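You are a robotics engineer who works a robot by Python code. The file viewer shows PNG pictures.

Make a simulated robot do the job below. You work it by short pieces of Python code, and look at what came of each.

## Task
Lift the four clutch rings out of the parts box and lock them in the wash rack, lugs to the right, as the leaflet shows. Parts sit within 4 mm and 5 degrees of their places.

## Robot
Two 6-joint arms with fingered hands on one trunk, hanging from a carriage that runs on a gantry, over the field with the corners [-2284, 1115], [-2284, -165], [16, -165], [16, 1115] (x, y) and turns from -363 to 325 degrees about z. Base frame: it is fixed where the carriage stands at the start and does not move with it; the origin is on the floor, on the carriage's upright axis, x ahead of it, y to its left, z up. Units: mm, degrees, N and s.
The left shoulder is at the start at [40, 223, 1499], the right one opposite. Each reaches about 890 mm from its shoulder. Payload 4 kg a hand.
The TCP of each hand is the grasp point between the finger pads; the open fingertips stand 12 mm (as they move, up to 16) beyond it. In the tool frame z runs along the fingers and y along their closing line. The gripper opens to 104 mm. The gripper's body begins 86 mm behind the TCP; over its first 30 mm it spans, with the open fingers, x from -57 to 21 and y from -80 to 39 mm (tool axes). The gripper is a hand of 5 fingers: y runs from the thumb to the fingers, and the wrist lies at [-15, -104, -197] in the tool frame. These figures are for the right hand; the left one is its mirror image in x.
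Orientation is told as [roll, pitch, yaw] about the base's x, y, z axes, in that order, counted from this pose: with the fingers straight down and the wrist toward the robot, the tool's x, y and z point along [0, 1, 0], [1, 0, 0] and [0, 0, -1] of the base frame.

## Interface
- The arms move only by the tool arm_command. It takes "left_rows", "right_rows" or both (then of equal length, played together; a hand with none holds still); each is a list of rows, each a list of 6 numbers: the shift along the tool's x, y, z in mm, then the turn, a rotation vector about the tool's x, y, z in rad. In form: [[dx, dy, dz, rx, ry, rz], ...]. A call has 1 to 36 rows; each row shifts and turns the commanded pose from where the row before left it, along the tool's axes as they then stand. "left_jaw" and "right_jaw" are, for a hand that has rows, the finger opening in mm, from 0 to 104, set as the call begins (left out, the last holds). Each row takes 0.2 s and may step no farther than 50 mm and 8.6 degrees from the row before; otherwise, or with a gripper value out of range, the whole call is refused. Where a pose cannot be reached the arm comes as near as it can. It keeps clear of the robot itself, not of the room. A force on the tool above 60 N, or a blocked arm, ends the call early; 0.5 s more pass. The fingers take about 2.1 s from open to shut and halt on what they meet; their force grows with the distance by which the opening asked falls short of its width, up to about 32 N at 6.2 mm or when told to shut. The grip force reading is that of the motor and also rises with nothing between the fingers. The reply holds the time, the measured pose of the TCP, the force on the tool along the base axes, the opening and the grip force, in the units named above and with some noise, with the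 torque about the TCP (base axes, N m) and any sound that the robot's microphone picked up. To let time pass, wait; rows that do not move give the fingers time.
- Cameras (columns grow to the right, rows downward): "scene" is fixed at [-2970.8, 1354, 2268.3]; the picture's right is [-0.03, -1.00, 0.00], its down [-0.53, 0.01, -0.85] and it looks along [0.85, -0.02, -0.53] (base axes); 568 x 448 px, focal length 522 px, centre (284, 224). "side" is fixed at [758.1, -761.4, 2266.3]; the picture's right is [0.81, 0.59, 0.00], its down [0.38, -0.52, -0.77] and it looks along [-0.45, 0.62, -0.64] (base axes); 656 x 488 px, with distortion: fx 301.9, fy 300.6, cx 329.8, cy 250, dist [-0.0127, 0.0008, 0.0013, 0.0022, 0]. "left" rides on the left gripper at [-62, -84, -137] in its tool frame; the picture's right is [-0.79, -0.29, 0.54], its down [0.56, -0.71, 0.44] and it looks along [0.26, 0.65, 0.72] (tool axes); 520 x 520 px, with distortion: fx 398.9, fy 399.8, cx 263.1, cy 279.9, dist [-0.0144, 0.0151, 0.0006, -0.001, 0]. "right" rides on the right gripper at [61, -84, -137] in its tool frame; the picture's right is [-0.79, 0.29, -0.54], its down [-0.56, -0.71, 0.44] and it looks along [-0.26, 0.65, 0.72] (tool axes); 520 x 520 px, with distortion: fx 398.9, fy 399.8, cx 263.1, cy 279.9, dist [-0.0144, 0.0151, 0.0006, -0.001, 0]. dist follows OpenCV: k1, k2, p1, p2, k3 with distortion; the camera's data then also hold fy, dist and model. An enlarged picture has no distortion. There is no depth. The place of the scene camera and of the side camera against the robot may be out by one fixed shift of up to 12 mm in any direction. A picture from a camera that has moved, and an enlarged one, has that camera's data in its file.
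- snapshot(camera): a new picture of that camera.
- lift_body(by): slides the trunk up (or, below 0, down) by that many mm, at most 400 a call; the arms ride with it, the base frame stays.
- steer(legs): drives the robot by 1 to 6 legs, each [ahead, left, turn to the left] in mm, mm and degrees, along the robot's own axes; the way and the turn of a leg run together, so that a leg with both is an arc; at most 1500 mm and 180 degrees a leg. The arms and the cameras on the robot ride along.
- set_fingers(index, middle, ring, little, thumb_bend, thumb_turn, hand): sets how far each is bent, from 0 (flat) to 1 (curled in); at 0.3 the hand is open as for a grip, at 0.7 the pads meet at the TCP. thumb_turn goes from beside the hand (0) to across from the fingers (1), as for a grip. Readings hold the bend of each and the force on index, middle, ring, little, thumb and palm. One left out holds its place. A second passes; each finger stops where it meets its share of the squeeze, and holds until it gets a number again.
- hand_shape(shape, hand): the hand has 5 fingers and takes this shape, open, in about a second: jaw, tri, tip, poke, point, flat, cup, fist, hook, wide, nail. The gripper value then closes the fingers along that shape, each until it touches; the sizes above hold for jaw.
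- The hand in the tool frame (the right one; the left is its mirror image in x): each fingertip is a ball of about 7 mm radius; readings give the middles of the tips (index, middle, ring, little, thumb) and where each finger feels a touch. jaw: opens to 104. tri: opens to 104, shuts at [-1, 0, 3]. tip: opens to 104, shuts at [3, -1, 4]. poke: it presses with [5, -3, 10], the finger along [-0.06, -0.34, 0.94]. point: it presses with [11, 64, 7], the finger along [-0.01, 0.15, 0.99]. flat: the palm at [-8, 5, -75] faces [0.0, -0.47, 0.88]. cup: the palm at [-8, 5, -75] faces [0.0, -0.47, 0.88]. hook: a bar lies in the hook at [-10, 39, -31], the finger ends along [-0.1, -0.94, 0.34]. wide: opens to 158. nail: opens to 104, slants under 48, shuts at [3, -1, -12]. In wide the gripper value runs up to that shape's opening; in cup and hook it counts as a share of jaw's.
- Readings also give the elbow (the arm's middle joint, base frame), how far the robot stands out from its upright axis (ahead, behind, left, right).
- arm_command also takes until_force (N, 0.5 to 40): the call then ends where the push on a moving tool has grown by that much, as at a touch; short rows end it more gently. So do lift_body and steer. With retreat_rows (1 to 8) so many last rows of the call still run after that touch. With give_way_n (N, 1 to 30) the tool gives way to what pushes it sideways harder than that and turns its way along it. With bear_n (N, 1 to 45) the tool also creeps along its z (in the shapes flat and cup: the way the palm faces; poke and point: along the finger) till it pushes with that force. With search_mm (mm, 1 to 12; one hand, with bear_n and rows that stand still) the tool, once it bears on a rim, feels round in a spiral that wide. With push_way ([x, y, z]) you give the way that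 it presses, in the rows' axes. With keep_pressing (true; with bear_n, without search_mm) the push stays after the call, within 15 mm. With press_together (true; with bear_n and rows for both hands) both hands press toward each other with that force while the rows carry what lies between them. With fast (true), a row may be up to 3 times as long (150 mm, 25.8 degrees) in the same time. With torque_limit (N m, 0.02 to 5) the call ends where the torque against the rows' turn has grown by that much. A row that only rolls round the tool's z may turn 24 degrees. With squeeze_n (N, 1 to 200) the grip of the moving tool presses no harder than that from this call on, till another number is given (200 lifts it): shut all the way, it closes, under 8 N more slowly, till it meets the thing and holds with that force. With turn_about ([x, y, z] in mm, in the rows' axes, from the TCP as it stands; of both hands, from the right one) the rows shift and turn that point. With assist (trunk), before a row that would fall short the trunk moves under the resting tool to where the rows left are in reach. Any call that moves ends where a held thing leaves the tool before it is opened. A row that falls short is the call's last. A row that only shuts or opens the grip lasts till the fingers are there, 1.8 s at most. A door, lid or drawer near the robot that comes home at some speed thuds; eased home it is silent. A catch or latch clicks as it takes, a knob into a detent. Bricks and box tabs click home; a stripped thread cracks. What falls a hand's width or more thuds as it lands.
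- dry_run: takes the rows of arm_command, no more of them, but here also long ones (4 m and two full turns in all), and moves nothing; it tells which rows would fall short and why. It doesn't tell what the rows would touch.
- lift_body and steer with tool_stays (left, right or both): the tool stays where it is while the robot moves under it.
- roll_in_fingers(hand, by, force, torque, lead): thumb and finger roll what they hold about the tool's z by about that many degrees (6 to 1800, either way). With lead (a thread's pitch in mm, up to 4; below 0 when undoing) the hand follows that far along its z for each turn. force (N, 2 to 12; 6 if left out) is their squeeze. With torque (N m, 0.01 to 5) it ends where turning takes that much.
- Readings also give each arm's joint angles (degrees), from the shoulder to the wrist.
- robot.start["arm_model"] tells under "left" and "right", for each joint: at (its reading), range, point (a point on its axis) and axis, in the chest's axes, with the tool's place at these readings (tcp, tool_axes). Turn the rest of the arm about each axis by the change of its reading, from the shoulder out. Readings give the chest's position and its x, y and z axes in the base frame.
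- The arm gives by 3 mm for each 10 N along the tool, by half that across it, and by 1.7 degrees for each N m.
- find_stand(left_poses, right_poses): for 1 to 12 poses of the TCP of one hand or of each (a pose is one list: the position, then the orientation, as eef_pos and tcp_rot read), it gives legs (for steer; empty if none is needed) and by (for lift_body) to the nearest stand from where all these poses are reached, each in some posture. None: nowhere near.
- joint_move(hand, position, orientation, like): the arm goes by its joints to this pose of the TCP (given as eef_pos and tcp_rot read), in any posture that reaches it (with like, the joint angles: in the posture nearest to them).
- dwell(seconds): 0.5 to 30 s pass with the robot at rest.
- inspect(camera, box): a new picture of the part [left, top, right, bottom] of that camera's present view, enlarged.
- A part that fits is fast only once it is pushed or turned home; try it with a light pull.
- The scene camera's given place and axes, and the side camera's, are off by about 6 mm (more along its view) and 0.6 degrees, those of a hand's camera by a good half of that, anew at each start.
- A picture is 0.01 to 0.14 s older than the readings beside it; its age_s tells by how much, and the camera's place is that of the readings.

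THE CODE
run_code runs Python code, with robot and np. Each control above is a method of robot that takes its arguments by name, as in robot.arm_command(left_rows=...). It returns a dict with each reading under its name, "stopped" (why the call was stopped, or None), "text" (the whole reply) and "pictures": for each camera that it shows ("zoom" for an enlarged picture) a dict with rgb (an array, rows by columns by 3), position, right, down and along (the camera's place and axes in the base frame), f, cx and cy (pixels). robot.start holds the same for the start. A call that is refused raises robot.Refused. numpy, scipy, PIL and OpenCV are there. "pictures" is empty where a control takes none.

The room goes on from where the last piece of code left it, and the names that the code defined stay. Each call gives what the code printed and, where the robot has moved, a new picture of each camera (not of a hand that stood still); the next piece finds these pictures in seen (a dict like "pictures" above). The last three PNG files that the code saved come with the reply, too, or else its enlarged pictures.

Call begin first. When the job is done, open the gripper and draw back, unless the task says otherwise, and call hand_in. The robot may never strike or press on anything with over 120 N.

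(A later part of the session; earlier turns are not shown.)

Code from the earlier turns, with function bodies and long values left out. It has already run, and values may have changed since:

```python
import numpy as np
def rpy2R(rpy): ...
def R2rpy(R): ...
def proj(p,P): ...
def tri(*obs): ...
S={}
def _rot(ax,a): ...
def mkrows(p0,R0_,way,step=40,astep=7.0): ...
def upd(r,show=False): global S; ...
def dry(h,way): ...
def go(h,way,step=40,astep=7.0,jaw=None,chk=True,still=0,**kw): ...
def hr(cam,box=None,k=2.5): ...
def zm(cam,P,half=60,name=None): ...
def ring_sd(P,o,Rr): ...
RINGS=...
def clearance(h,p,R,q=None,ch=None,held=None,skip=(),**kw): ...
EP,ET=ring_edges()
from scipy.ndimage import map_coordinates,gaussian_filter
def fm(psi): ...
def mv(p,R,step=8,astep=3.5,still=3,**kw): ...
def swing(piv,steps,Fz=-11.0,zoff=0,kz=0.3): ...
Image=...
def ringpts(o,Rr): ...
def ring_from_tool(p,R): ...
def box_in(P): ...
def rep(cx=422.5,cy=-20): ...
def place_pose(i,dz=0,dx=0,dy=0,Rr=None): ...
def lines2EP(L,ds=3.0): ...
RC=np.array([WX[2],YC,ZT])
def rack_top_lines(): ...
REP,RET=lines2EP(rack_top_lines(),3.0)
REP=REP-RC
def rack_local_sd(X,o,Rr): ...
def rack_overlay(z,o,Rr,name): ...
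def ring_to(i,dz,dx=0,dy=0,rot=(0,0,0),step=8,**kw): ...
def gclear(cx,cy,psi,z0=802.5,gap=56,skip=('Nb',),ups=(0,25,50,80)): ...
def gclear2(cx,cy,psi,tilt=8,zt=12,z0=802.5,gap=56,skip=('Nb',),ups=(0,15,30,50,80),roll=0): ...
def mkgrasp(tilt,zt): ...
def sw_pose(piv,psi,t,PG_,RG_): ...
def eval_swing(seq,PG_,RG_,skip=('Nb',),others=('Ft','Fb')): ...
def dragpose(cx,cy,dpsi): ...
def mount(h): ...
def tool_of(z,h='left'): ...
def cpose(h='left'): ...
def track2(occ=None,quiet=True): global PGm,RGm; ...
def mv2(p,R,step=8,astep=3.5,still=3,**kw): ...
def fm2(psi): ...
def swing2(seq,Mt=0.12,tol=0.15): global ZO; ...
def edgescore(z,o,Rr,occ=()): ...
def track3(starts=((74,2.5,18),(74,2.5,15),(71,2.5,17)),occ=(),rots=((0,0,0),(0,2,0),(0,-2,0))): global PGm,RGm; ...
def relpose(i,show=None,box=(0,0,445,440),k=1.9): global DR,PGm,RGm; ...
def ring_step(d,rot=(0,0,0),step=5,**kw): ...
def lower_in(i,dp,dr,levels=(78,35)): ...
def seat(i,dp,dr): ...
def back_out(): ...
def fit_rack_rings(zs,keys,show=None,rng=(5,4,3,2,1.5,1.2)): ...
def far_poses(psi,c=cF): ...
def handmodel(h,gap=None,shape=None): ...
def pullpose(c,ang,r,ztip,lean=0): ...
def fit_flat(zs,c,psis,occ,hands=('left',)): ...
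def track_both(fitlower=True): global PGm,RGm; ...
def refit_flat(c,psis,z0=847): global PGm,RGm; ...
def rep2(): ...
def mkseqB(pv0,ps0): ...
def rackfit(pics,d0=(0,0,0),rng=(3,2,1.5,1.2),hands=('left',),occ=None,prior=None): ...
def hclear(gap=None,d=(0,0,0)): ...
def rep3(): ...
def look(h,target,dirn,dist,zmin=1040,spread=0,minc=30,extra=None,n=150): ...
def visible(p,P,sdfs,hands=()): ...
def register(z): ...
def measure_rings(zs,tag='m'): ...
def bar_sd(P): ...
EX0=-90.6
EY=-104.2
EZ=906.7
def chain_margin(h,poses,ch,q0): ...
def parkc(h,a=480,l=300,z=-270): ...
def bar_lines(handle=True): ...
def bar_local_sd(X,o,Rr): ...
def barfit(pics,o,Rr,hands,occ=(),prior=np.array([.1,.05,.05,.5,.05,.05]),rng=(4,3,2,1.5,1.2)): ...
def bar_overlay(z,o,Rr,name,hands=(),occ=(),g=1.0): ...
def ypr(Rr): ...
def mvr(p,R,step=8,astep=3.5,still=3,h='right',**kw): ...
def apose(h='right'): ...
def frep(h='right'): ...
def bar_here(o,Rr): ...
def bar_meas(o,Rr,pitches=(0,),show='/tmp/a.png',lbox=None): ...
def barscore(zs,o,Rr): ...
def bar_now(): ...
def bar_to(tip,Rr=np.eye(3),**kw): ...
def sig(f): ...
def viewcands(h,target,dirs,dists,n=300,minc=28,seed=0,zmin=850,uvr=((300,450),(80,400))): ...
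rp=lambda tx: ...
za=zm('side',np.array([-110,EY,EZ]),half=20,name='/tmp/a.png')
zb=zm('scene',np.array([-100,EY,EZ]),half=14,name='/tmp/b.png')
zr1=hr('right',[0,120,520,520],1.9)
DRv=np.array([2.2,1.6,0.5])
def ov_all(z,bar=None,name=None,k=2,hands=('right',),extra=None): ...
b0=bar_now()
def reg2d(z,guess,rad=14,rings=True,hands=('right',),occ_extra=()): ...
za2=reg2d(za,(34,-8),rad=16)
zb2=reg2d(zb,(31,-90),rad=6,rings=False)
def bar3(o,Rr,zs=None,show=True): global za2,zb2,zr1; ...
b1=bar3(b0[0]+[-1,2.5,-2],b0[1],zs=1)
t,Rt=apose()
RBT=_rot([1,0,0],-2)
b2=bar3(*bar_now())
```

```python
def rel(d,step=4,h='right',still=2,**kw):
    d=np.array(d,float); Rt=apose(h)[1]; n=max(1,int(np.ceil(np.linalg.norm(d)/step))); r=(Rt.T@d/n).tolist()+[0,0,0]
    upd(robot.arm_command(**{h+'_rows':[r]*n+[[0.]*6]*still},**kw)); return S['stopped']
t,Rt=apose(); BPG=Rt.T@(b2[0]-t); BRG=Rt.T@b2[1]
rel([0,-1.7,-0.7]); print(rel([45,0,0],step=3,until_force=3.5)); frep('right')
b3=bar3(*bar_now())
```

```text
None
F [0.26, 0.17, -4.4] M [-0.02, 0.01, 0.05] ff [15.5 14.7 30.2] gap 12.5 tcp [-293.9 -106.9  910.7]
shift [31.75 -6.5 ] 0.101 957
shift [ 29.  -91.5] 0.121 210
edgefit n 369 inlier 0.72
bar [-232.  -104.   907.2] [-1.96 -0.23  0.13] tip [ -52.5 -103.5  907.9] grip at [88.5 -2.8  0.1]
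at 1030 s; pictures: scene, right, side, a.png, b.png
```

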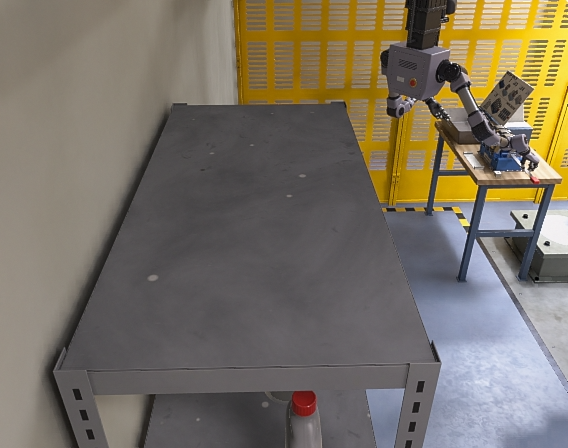

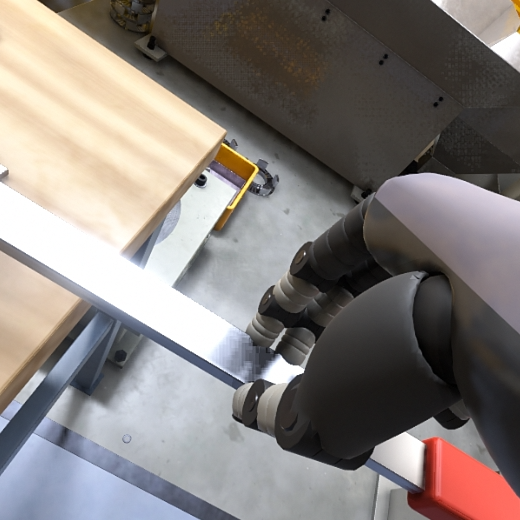

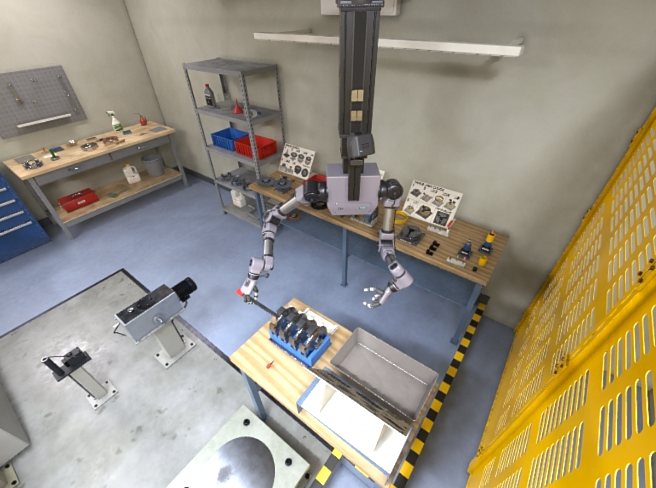

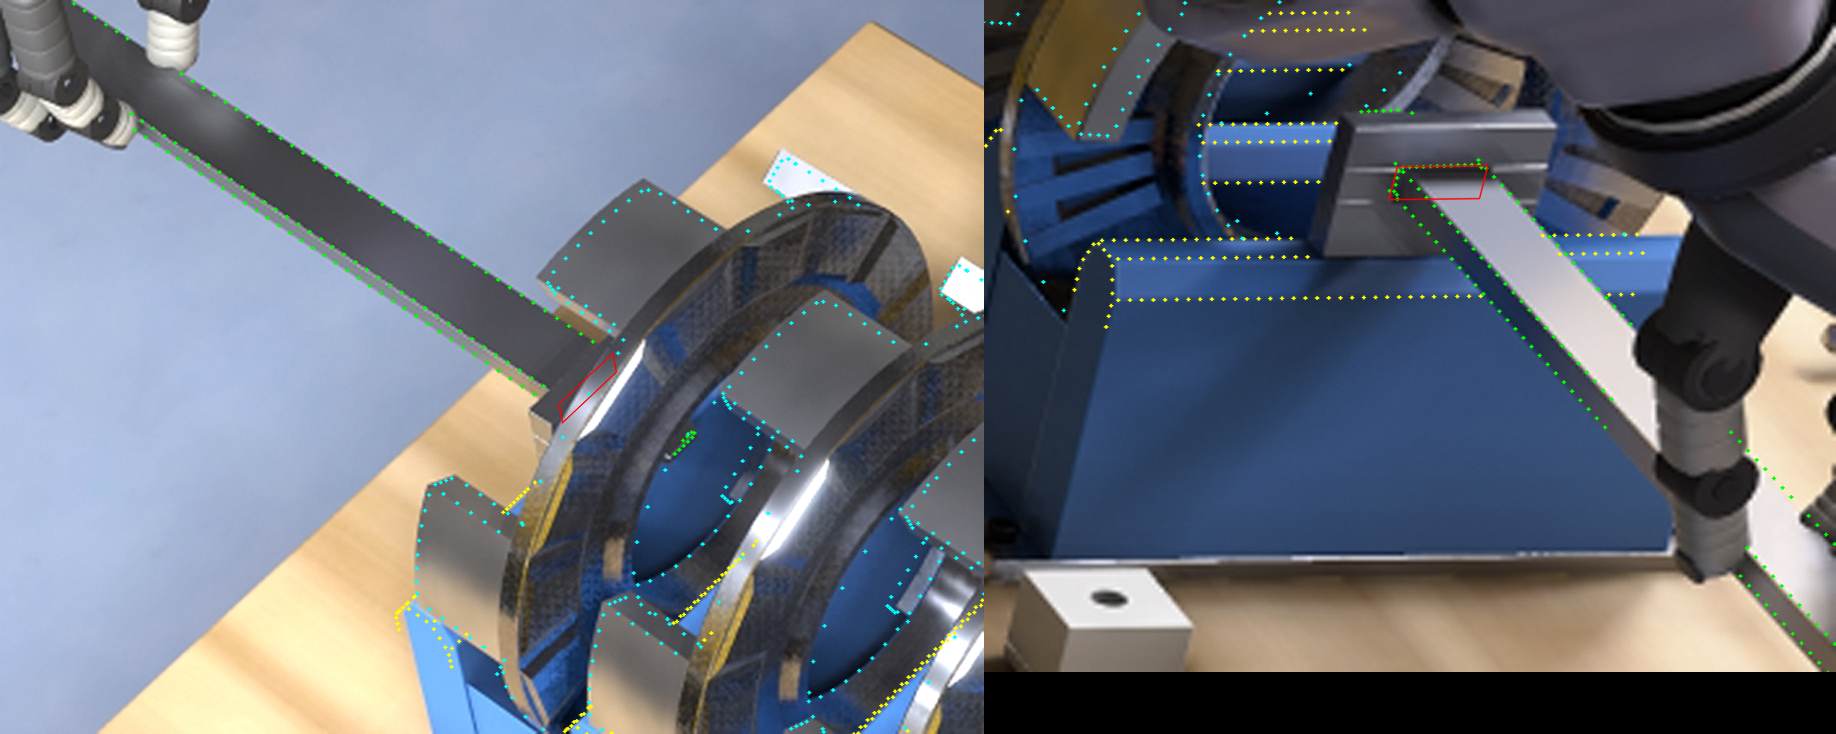

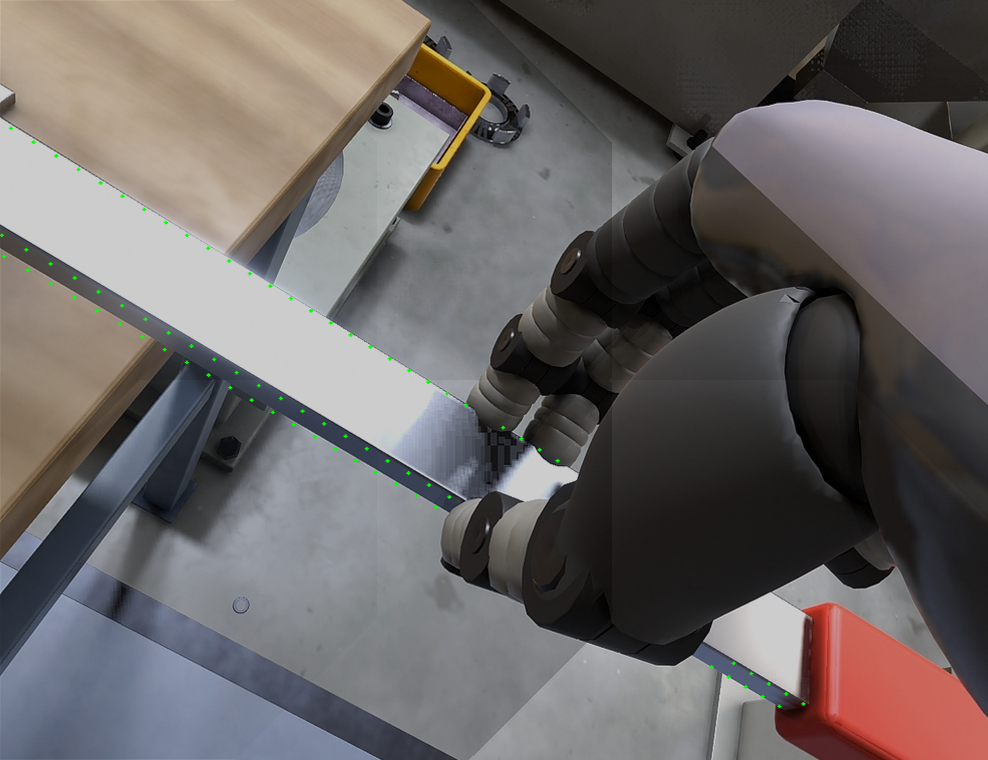

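```python
t,Rt=apose(); print(t.round(1)); 
for x in (-174,-130,-120,-114,-110):
    p=np.array([x,t[1],t[2]]); print(x,clearance('right',p,Rt,skip=('bar',)),clearance('right',p,Rt,skip=('bar','rack')),clearance('right',p,Rt,skip=('bar','rack'),gap=50),dry('right',[(p,Rt)]))
print(rel([120,0,0],step=4,until_force=4)); frep('right'); print(apose()[0].round(1))
b4=bar3(*bar_now())
```

```text
[-293.9 -106.9  910.7]
-174 (65.3, 'rack', [8.0, 13.0, 4.0]) (82.2, 'R3', [61.0, -84.0, -137.0]) (82.2, 'R3', [61.0, -84.0, -137.0]) None
-130 (21.3, 'rack', [8.0, 13.0, 4.0]) (43.4, 'R3', [12.0, 22.0, -82.0]) (43.4, 'R3', [12.0, 22.0, -82.0]) None
-120 (11.3, 'rack', [8.0, 13.0, 4.0]) (33.5, 'R3', [12.0, 22.0, -82.0]) (33.5, 'R3', [12.0, 22.0, -82.0]) None
-114 (5.3, 'rack', [8.0, 13.0, 4.0]) (27.5, 'R3', [12.0, 22.0, -82.0]) (27.5, 'R3', [12.0, 22.0, -82.0]) None
-110 (1.3, 'rack', [8.0, 13.0, 4.0]) (23.5, 'R3', [12.0, 22.0, -82.0]) (23.5, 'R3', [12.0, 22.0, -82.0]) None
None
F [0.07, 0.04, -4.46] M [-0.01, -0.01, 0.01] ff [16.  14.8 30.6] gap 12.6 tcp [-175.1 -106.6  907.8]
[-175.1 -106.6  907.8]
shift [31.25 -6.25] 0.103 957
shift [ 29.   -91.25] 0.122 192
edgefit n 303 inlier 0.7
bar [-110.1 -103.1  907.1] [-0.42 -2.63 -0.07] tip [  69.2 -103.3  915.4] grip at [85.3 -3.5  0.2]
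at 1036 s; pictures: scene, right, side, a.png, b.png
```

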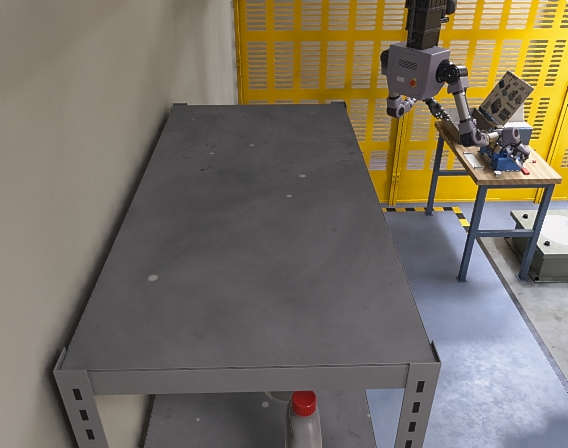

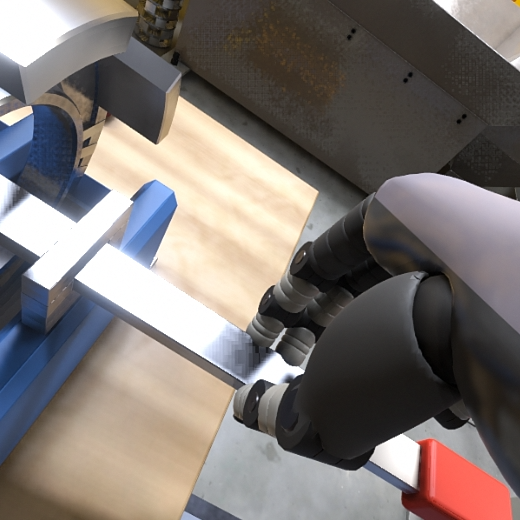

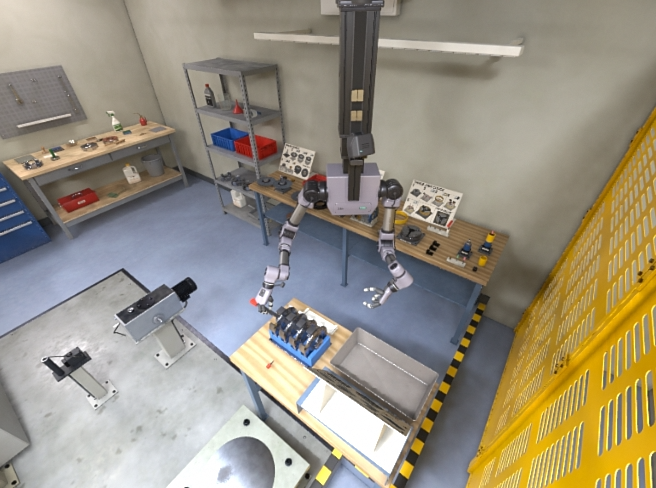

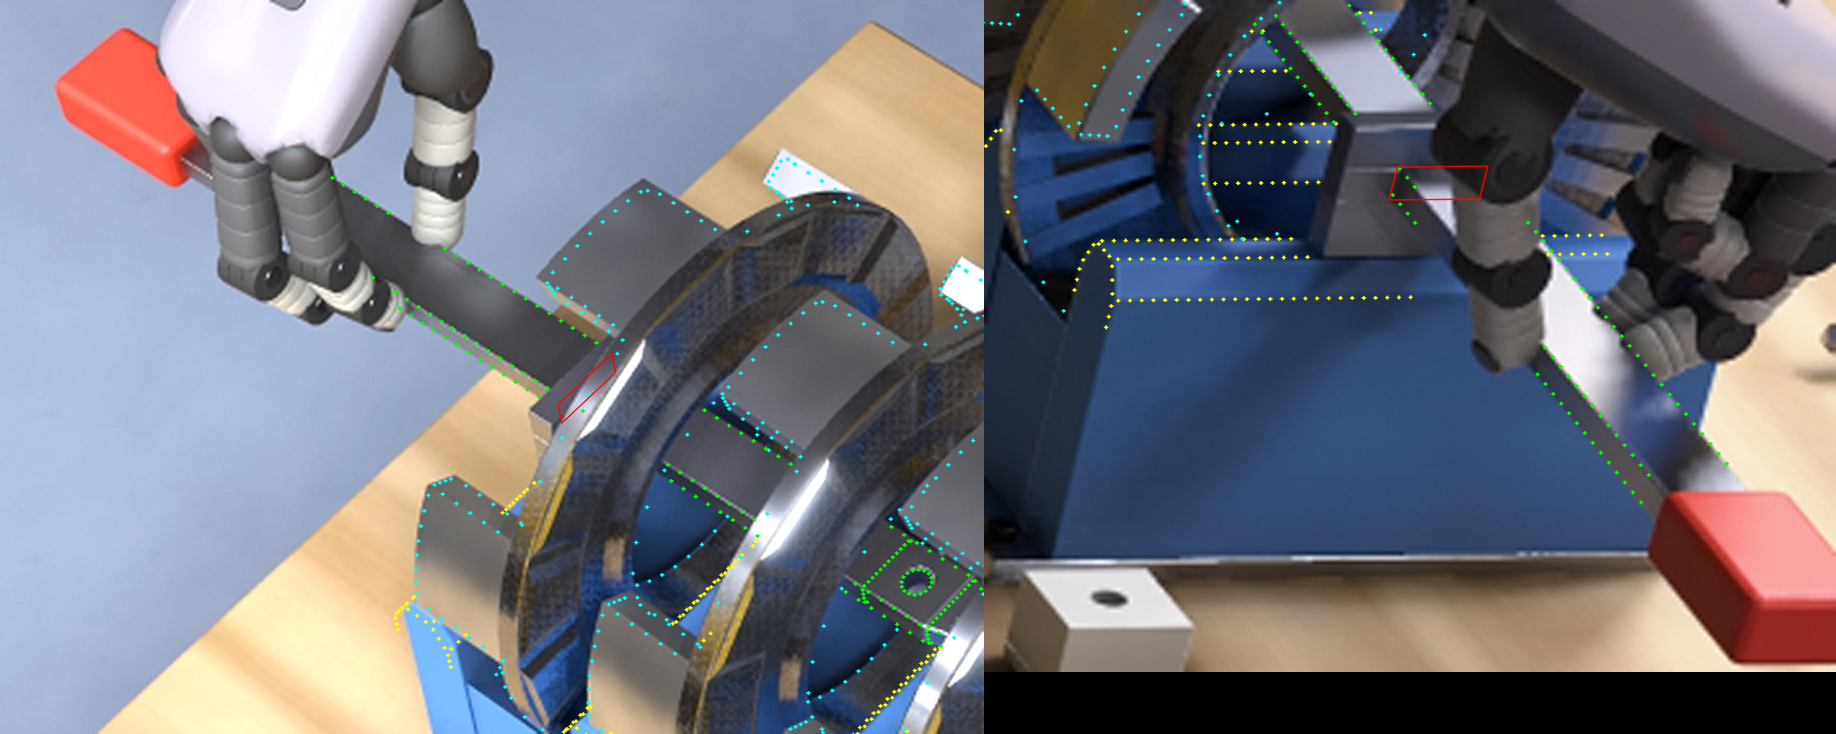

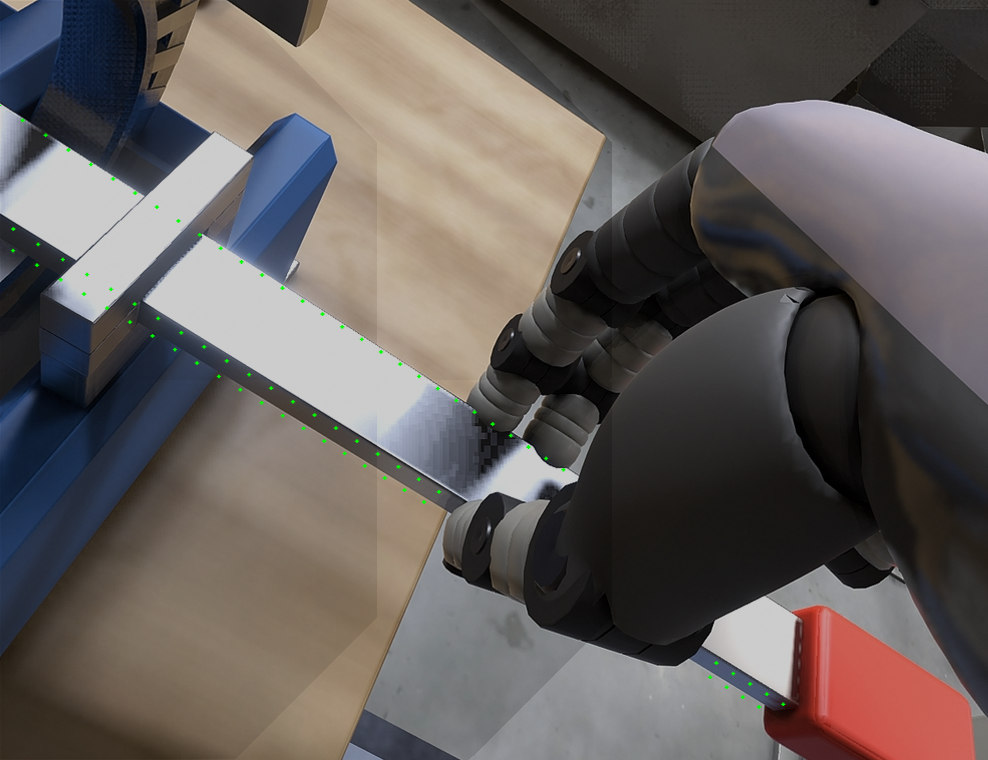

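```python
t,Rt=apose(); print(mvr([-117,-106.9,908.3],Rt,step=3,until_force=4)); frep('right'); print(apose()[0].round(1))
t2,Rt2=apose(); b5=bar3(b4[0]+t2-t,b4[1])
```

```text
None
F [-0.45, -0.01, -1.83] M [-0.03, -0.05, -0.01] ff [16.4 15.  31.4] gap 12.8 tcp [-116.5 -106.1  908.5]
[-116.5 -106.1  908.5]
shift [31.25 -6.  ] 0.099 957
shift [ 30.25 -91.25] 0.127 213
edgefit n 161 inlier 0.68
bar [ -49.1 -102.6  912.2] [-0.12 -6.46  0.37] tip [ 129.3 -101.4  932.4] grip at [82.6 -3.   0.5]
at 1041 s; pictures: scene, right, side, a.png, b.png
```

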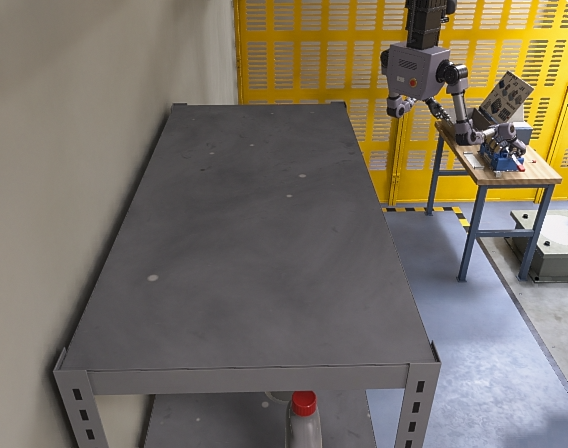

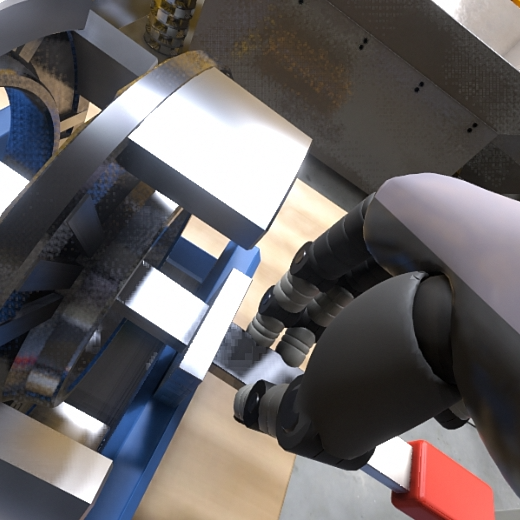

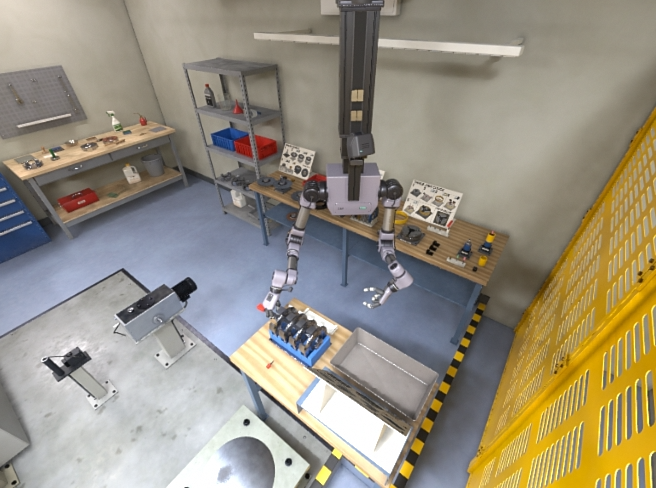

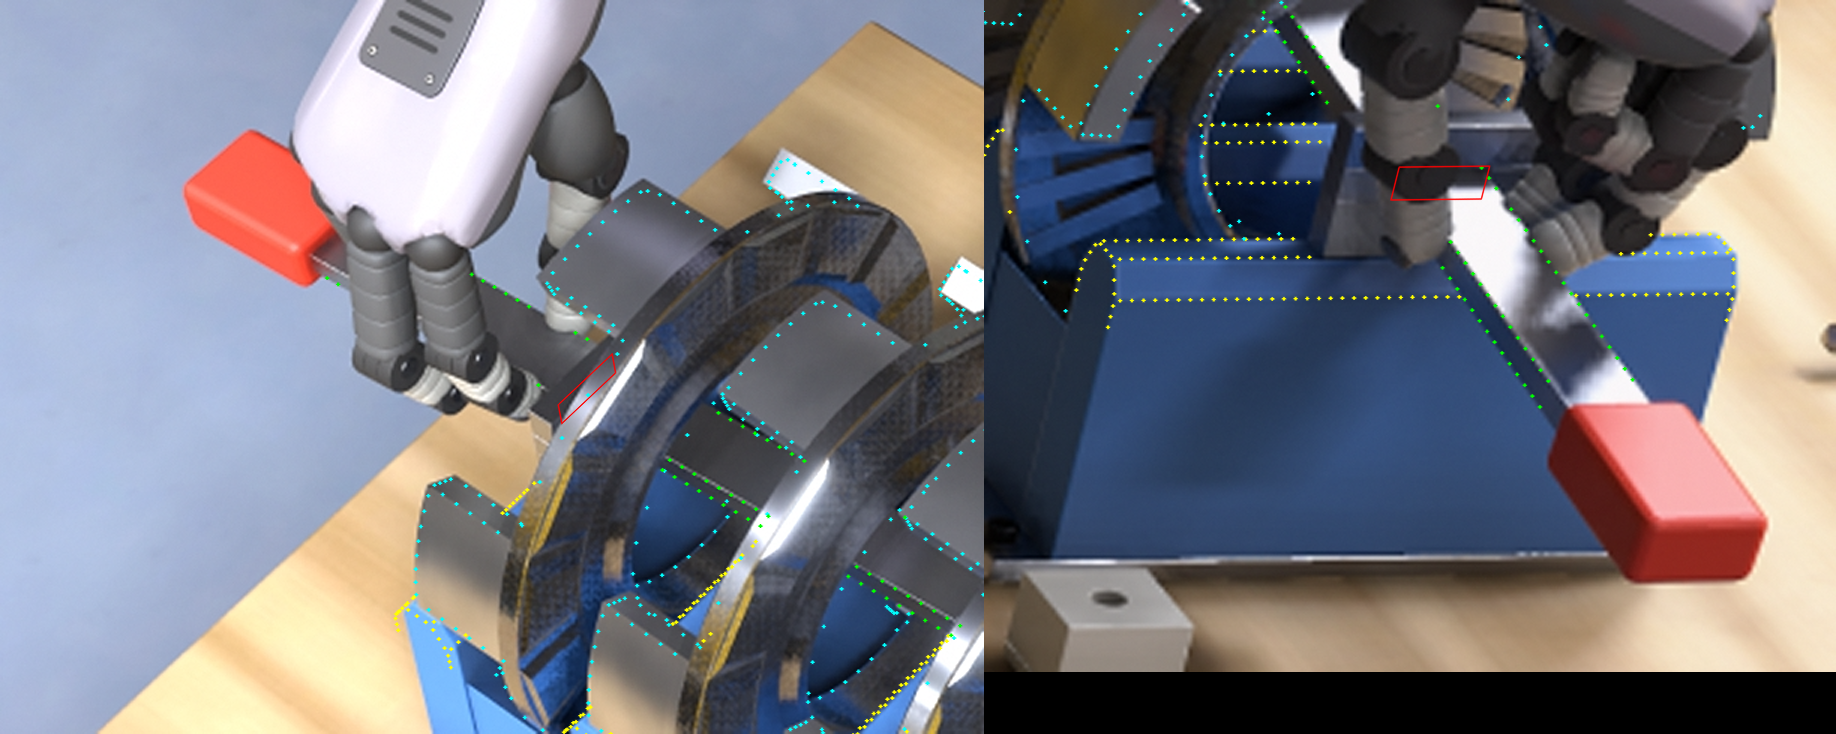

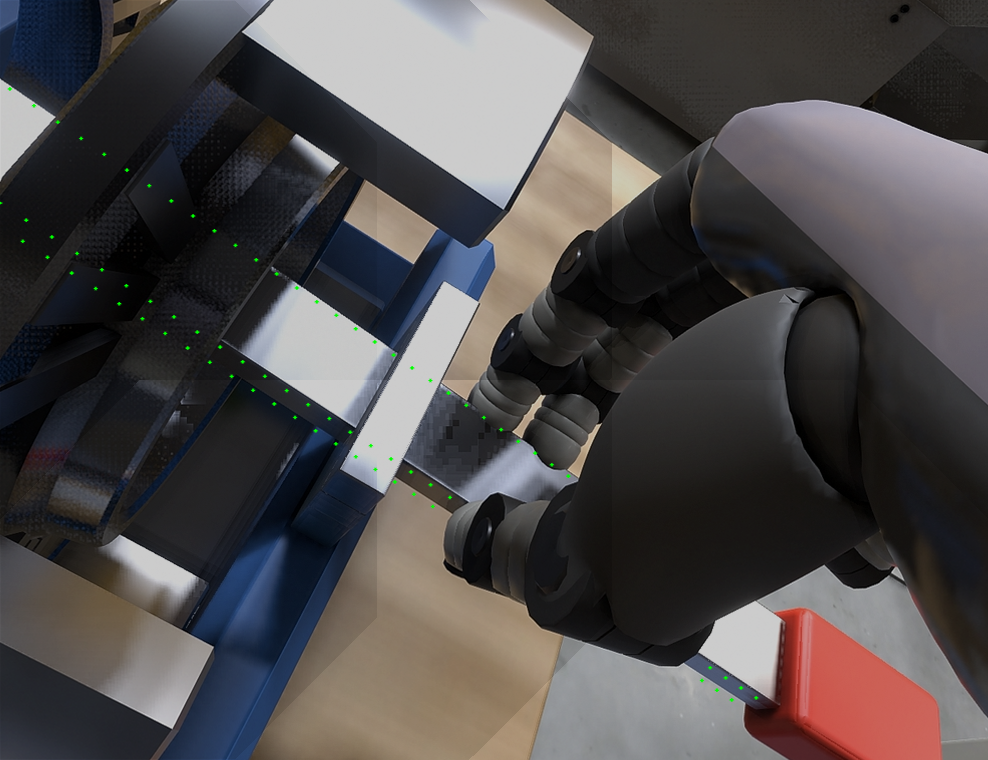

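```python
piv=np.array([EX0,EY,EZ-0.7])
def turn_piv(deg,axis=(0,1,0),piv=piv,h='right',n=None,d=(0,0,0),**kw):
    t,Rt=apose(h); n=n or max(2,int(np.ceil(abs(deg)/0.7))); Q=_rot(list(axis),deg)
    rows=mkrows(t,Rt,[(piv+_rot(list(axis),deg*k/n)@(t-piv)+np.array(d)*k/n,_rot(list(axis),deg*k/n)@Rt) for k in range(1,n+1)],50,8)
    upd(robot.arm_command(**{h+'_rows':rows+[[0.]*6]*4},**kw)); return S['stopped']
for k in range(3):
    turn_piv(-1.5); frep('right')
    if S['right_mean force'][2]>-0.3: break
b6=bar3(piv+_rot([0,1,0],-2.5)@(b5[0]-piv),_rot([0,1,0],-2.5)@b5[1])
```

```text
F [-0.68, -0.12, -1.18] M [-0.04, -0.06, -0.02] ff [16.5 15.2 31.5] gap 12.8 tcp [-116.1 -106.1  908.5]
F [-0.84, 0.36, -0.2] M [0.01, -0.02, 0.01] ff [15.9 15.2 31. ] gap 12.8 tcp [-116.4 -106.1  908.5]
shift [31. -6.] 0.098 957
shift [ 30.25 -91.5 ] 0.128 214
edgefit n 147 inlier 0.63
bar [ -42.9 -103.4  916.5] [ 2.02 -8.78 -0.1 ] tip [ 134.5 -104.2  943.9] grip at [76.3 -3.1 -0.1]
at 1044 s; pictures: scene, side, a.png, b.png
```

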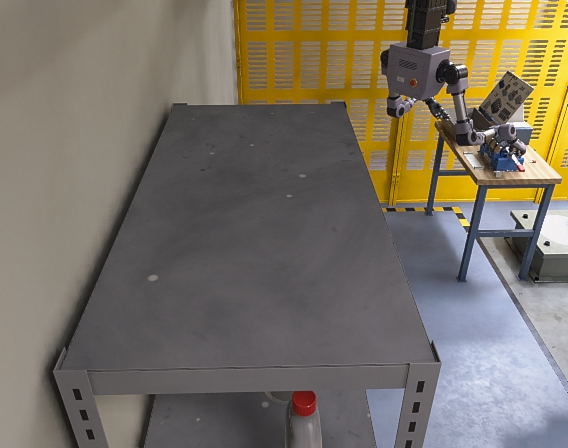

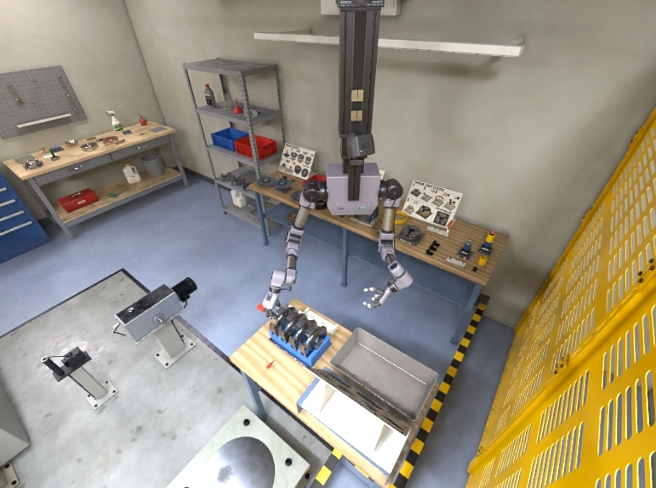

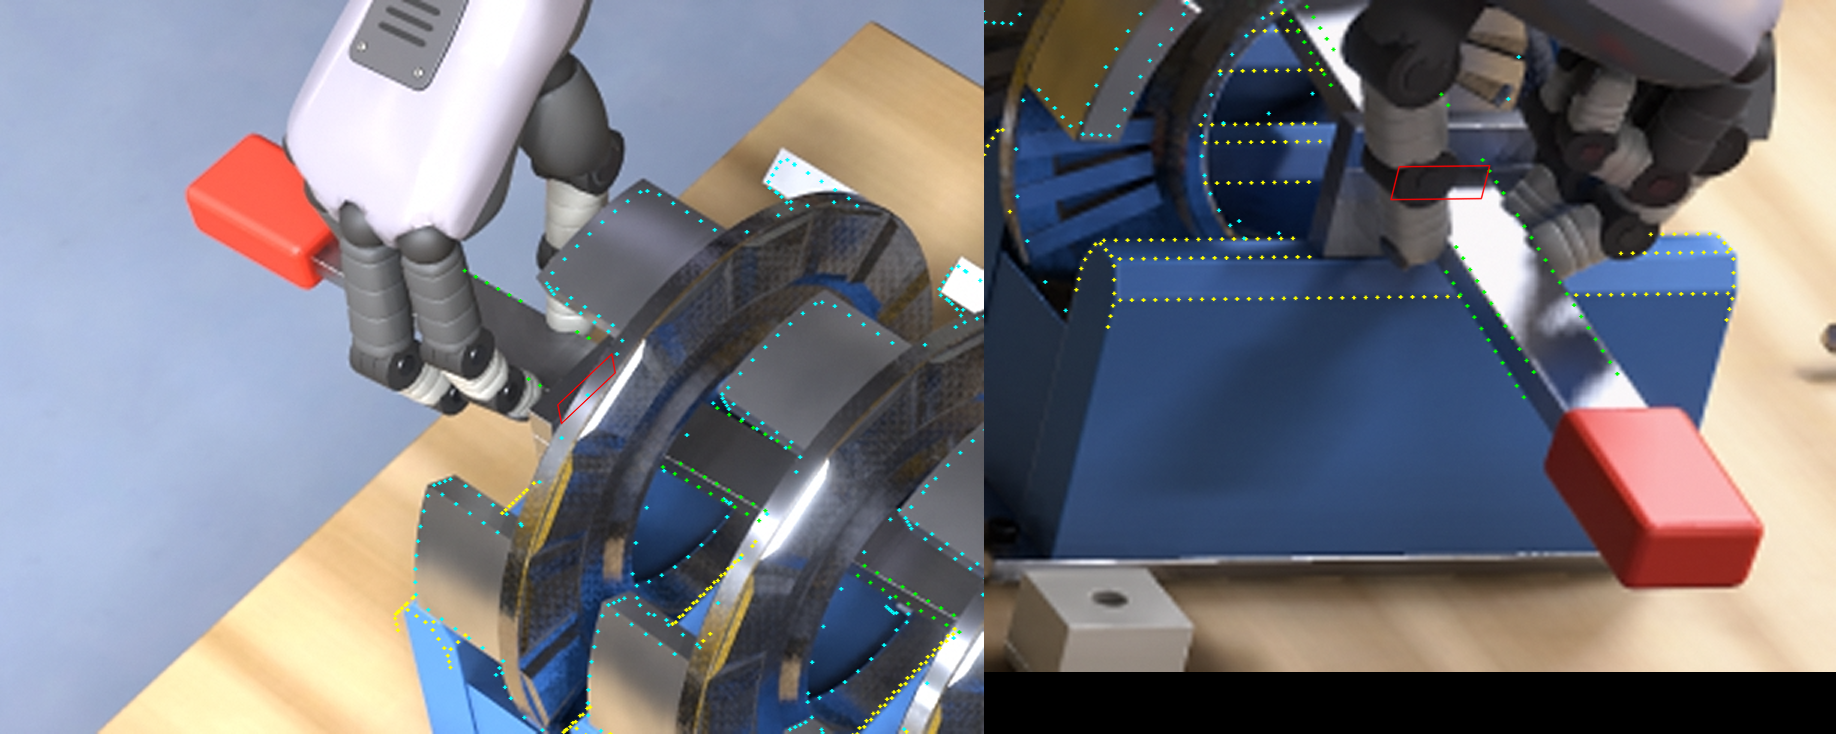

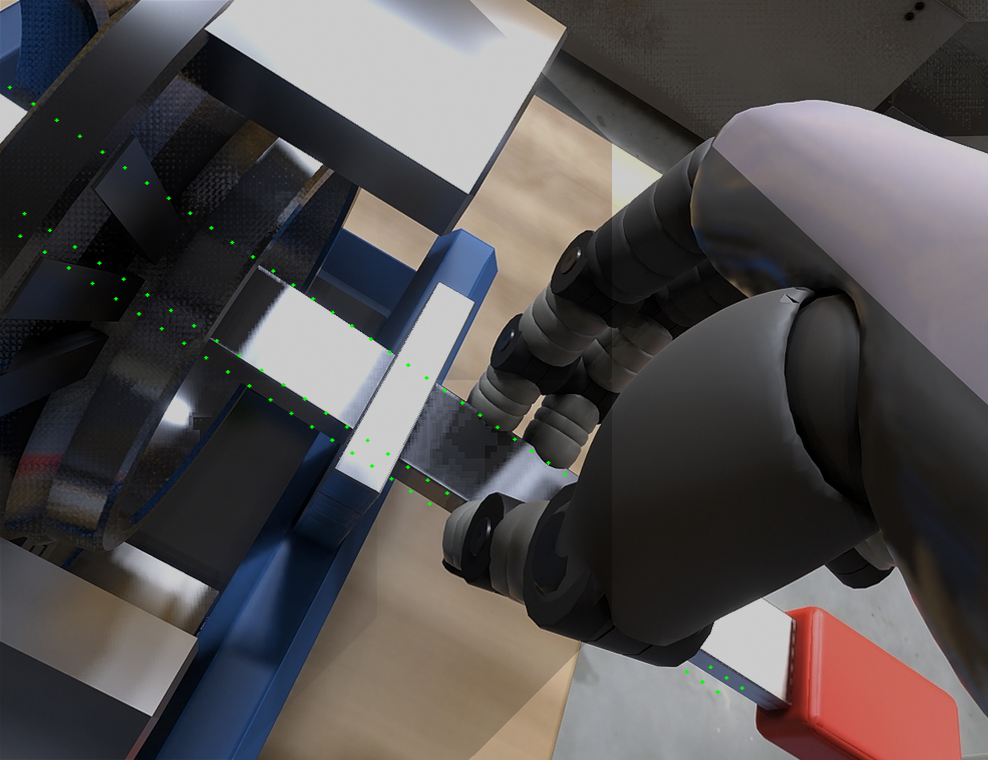

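```python
upd(robot.arm_command(right_rows=[[0.]*6]*5,right_jaw=0,squeeze_n=8)); frep('right')
upd(robot.arm_command(right_rows=[[0.]*6]*8,right_jaw=34,squeeze_n=8)); frep('right')
upd(robot.dwell(seconds=2))
za=zm('side',np.array([-110,EY,EZ]),half=20); zb=zm('scene',np.array([-100,EY,EZ]),half=14)
upd(robot.dwell(seconds=3))
zb_=zm('scene',np.array([-100,EY,EZ]),half=14)
Image.fromarray(np.hstack([zb['rgb'],zb_['rgb']])).save('/tmp/a.png'); Image.fromarray(za['rgb']).save('/tmp/b.png')
```

```text
F [-1.71, -0.54, 0.04] M [-0.04, -0.03, 0.0] ff [3.7 4.1 7.4] gap 16.1 tcp [-116.5 -106.4  908.8]
F [-0.06, -0.05, -0.36] M [0.02, -0.01, -0.04] ff [0.  0.1 0. ] gap 32.7 tcp [-115.7 -106.   909.7]
at 1055 s; pictures: scene, right, side, a.png, b.png
```

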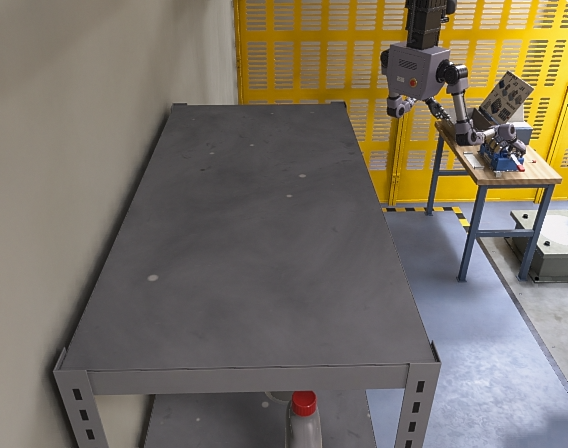

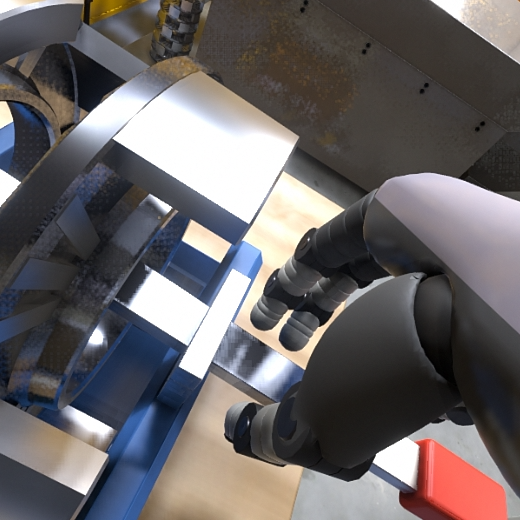

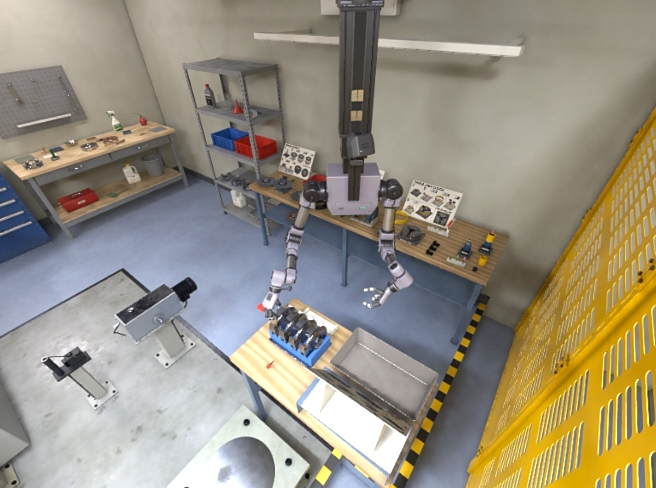

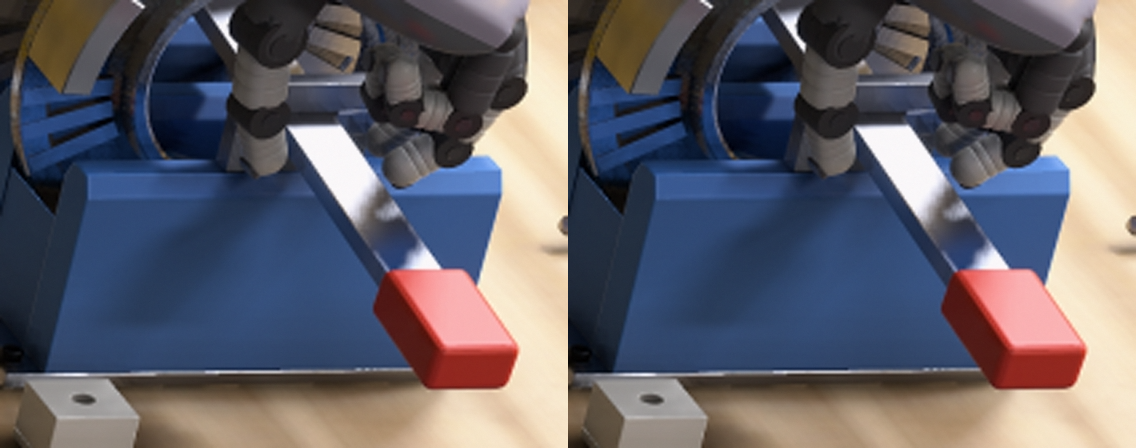

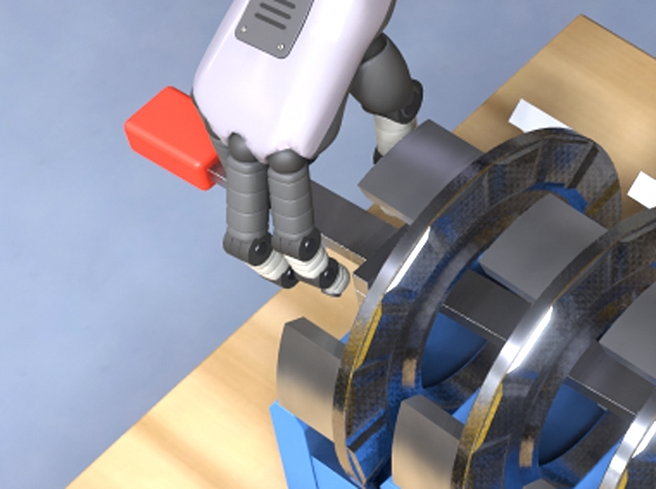

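```python
t,Rt=apose(); print(R2rpy(Rt),Rt.round(3))
RH=_rot([0,1,0],-7)@rpy2R([0,0,-90])
go('right',[(t+[-20,0,25],Rt),(np.array([-215,-105,945.]),RH)],step=15,jaw=60,still=2)
zr=hr('right',[0,0,520,520],1.9); za=zm('side',np.array([-110,EY,EZ]),half=20); zb=zm('scene',np.array([-100,EY,EZ]),half=14)
za2=reg2d(za,(33,-7),rad=3); zb2=reg2d(zb,(30,-91),rad=3,rings=False); zr1=zr
Q=_rot([0,1,0],-7); o=np.array([-86,EY,EZ])+Q@[150-116,0,0]
b7=bar3(o,Q,zs=1)
```

```text
[  9.37  -0.77 -88.03] [[ 0.99  0.03  0.16]
 [ 0.04 -1.   -0.01]
 [ 0.16  0.01 -0.99]]
shift [31.25 -6.25] 0.098 957
shift [ 30.25 -91.5 ] 0.125 236
edgefit n 238 inlier 0.65
bar [ -52.1 -102.9  912. ] [-1.59 -6.4  -0.  ] tip [ 126.3 -102.7  932. ] grip at [-6.4 -1.3 44.8]
at 1057 s; pictures: scene, right, side, a.png, b.png
```

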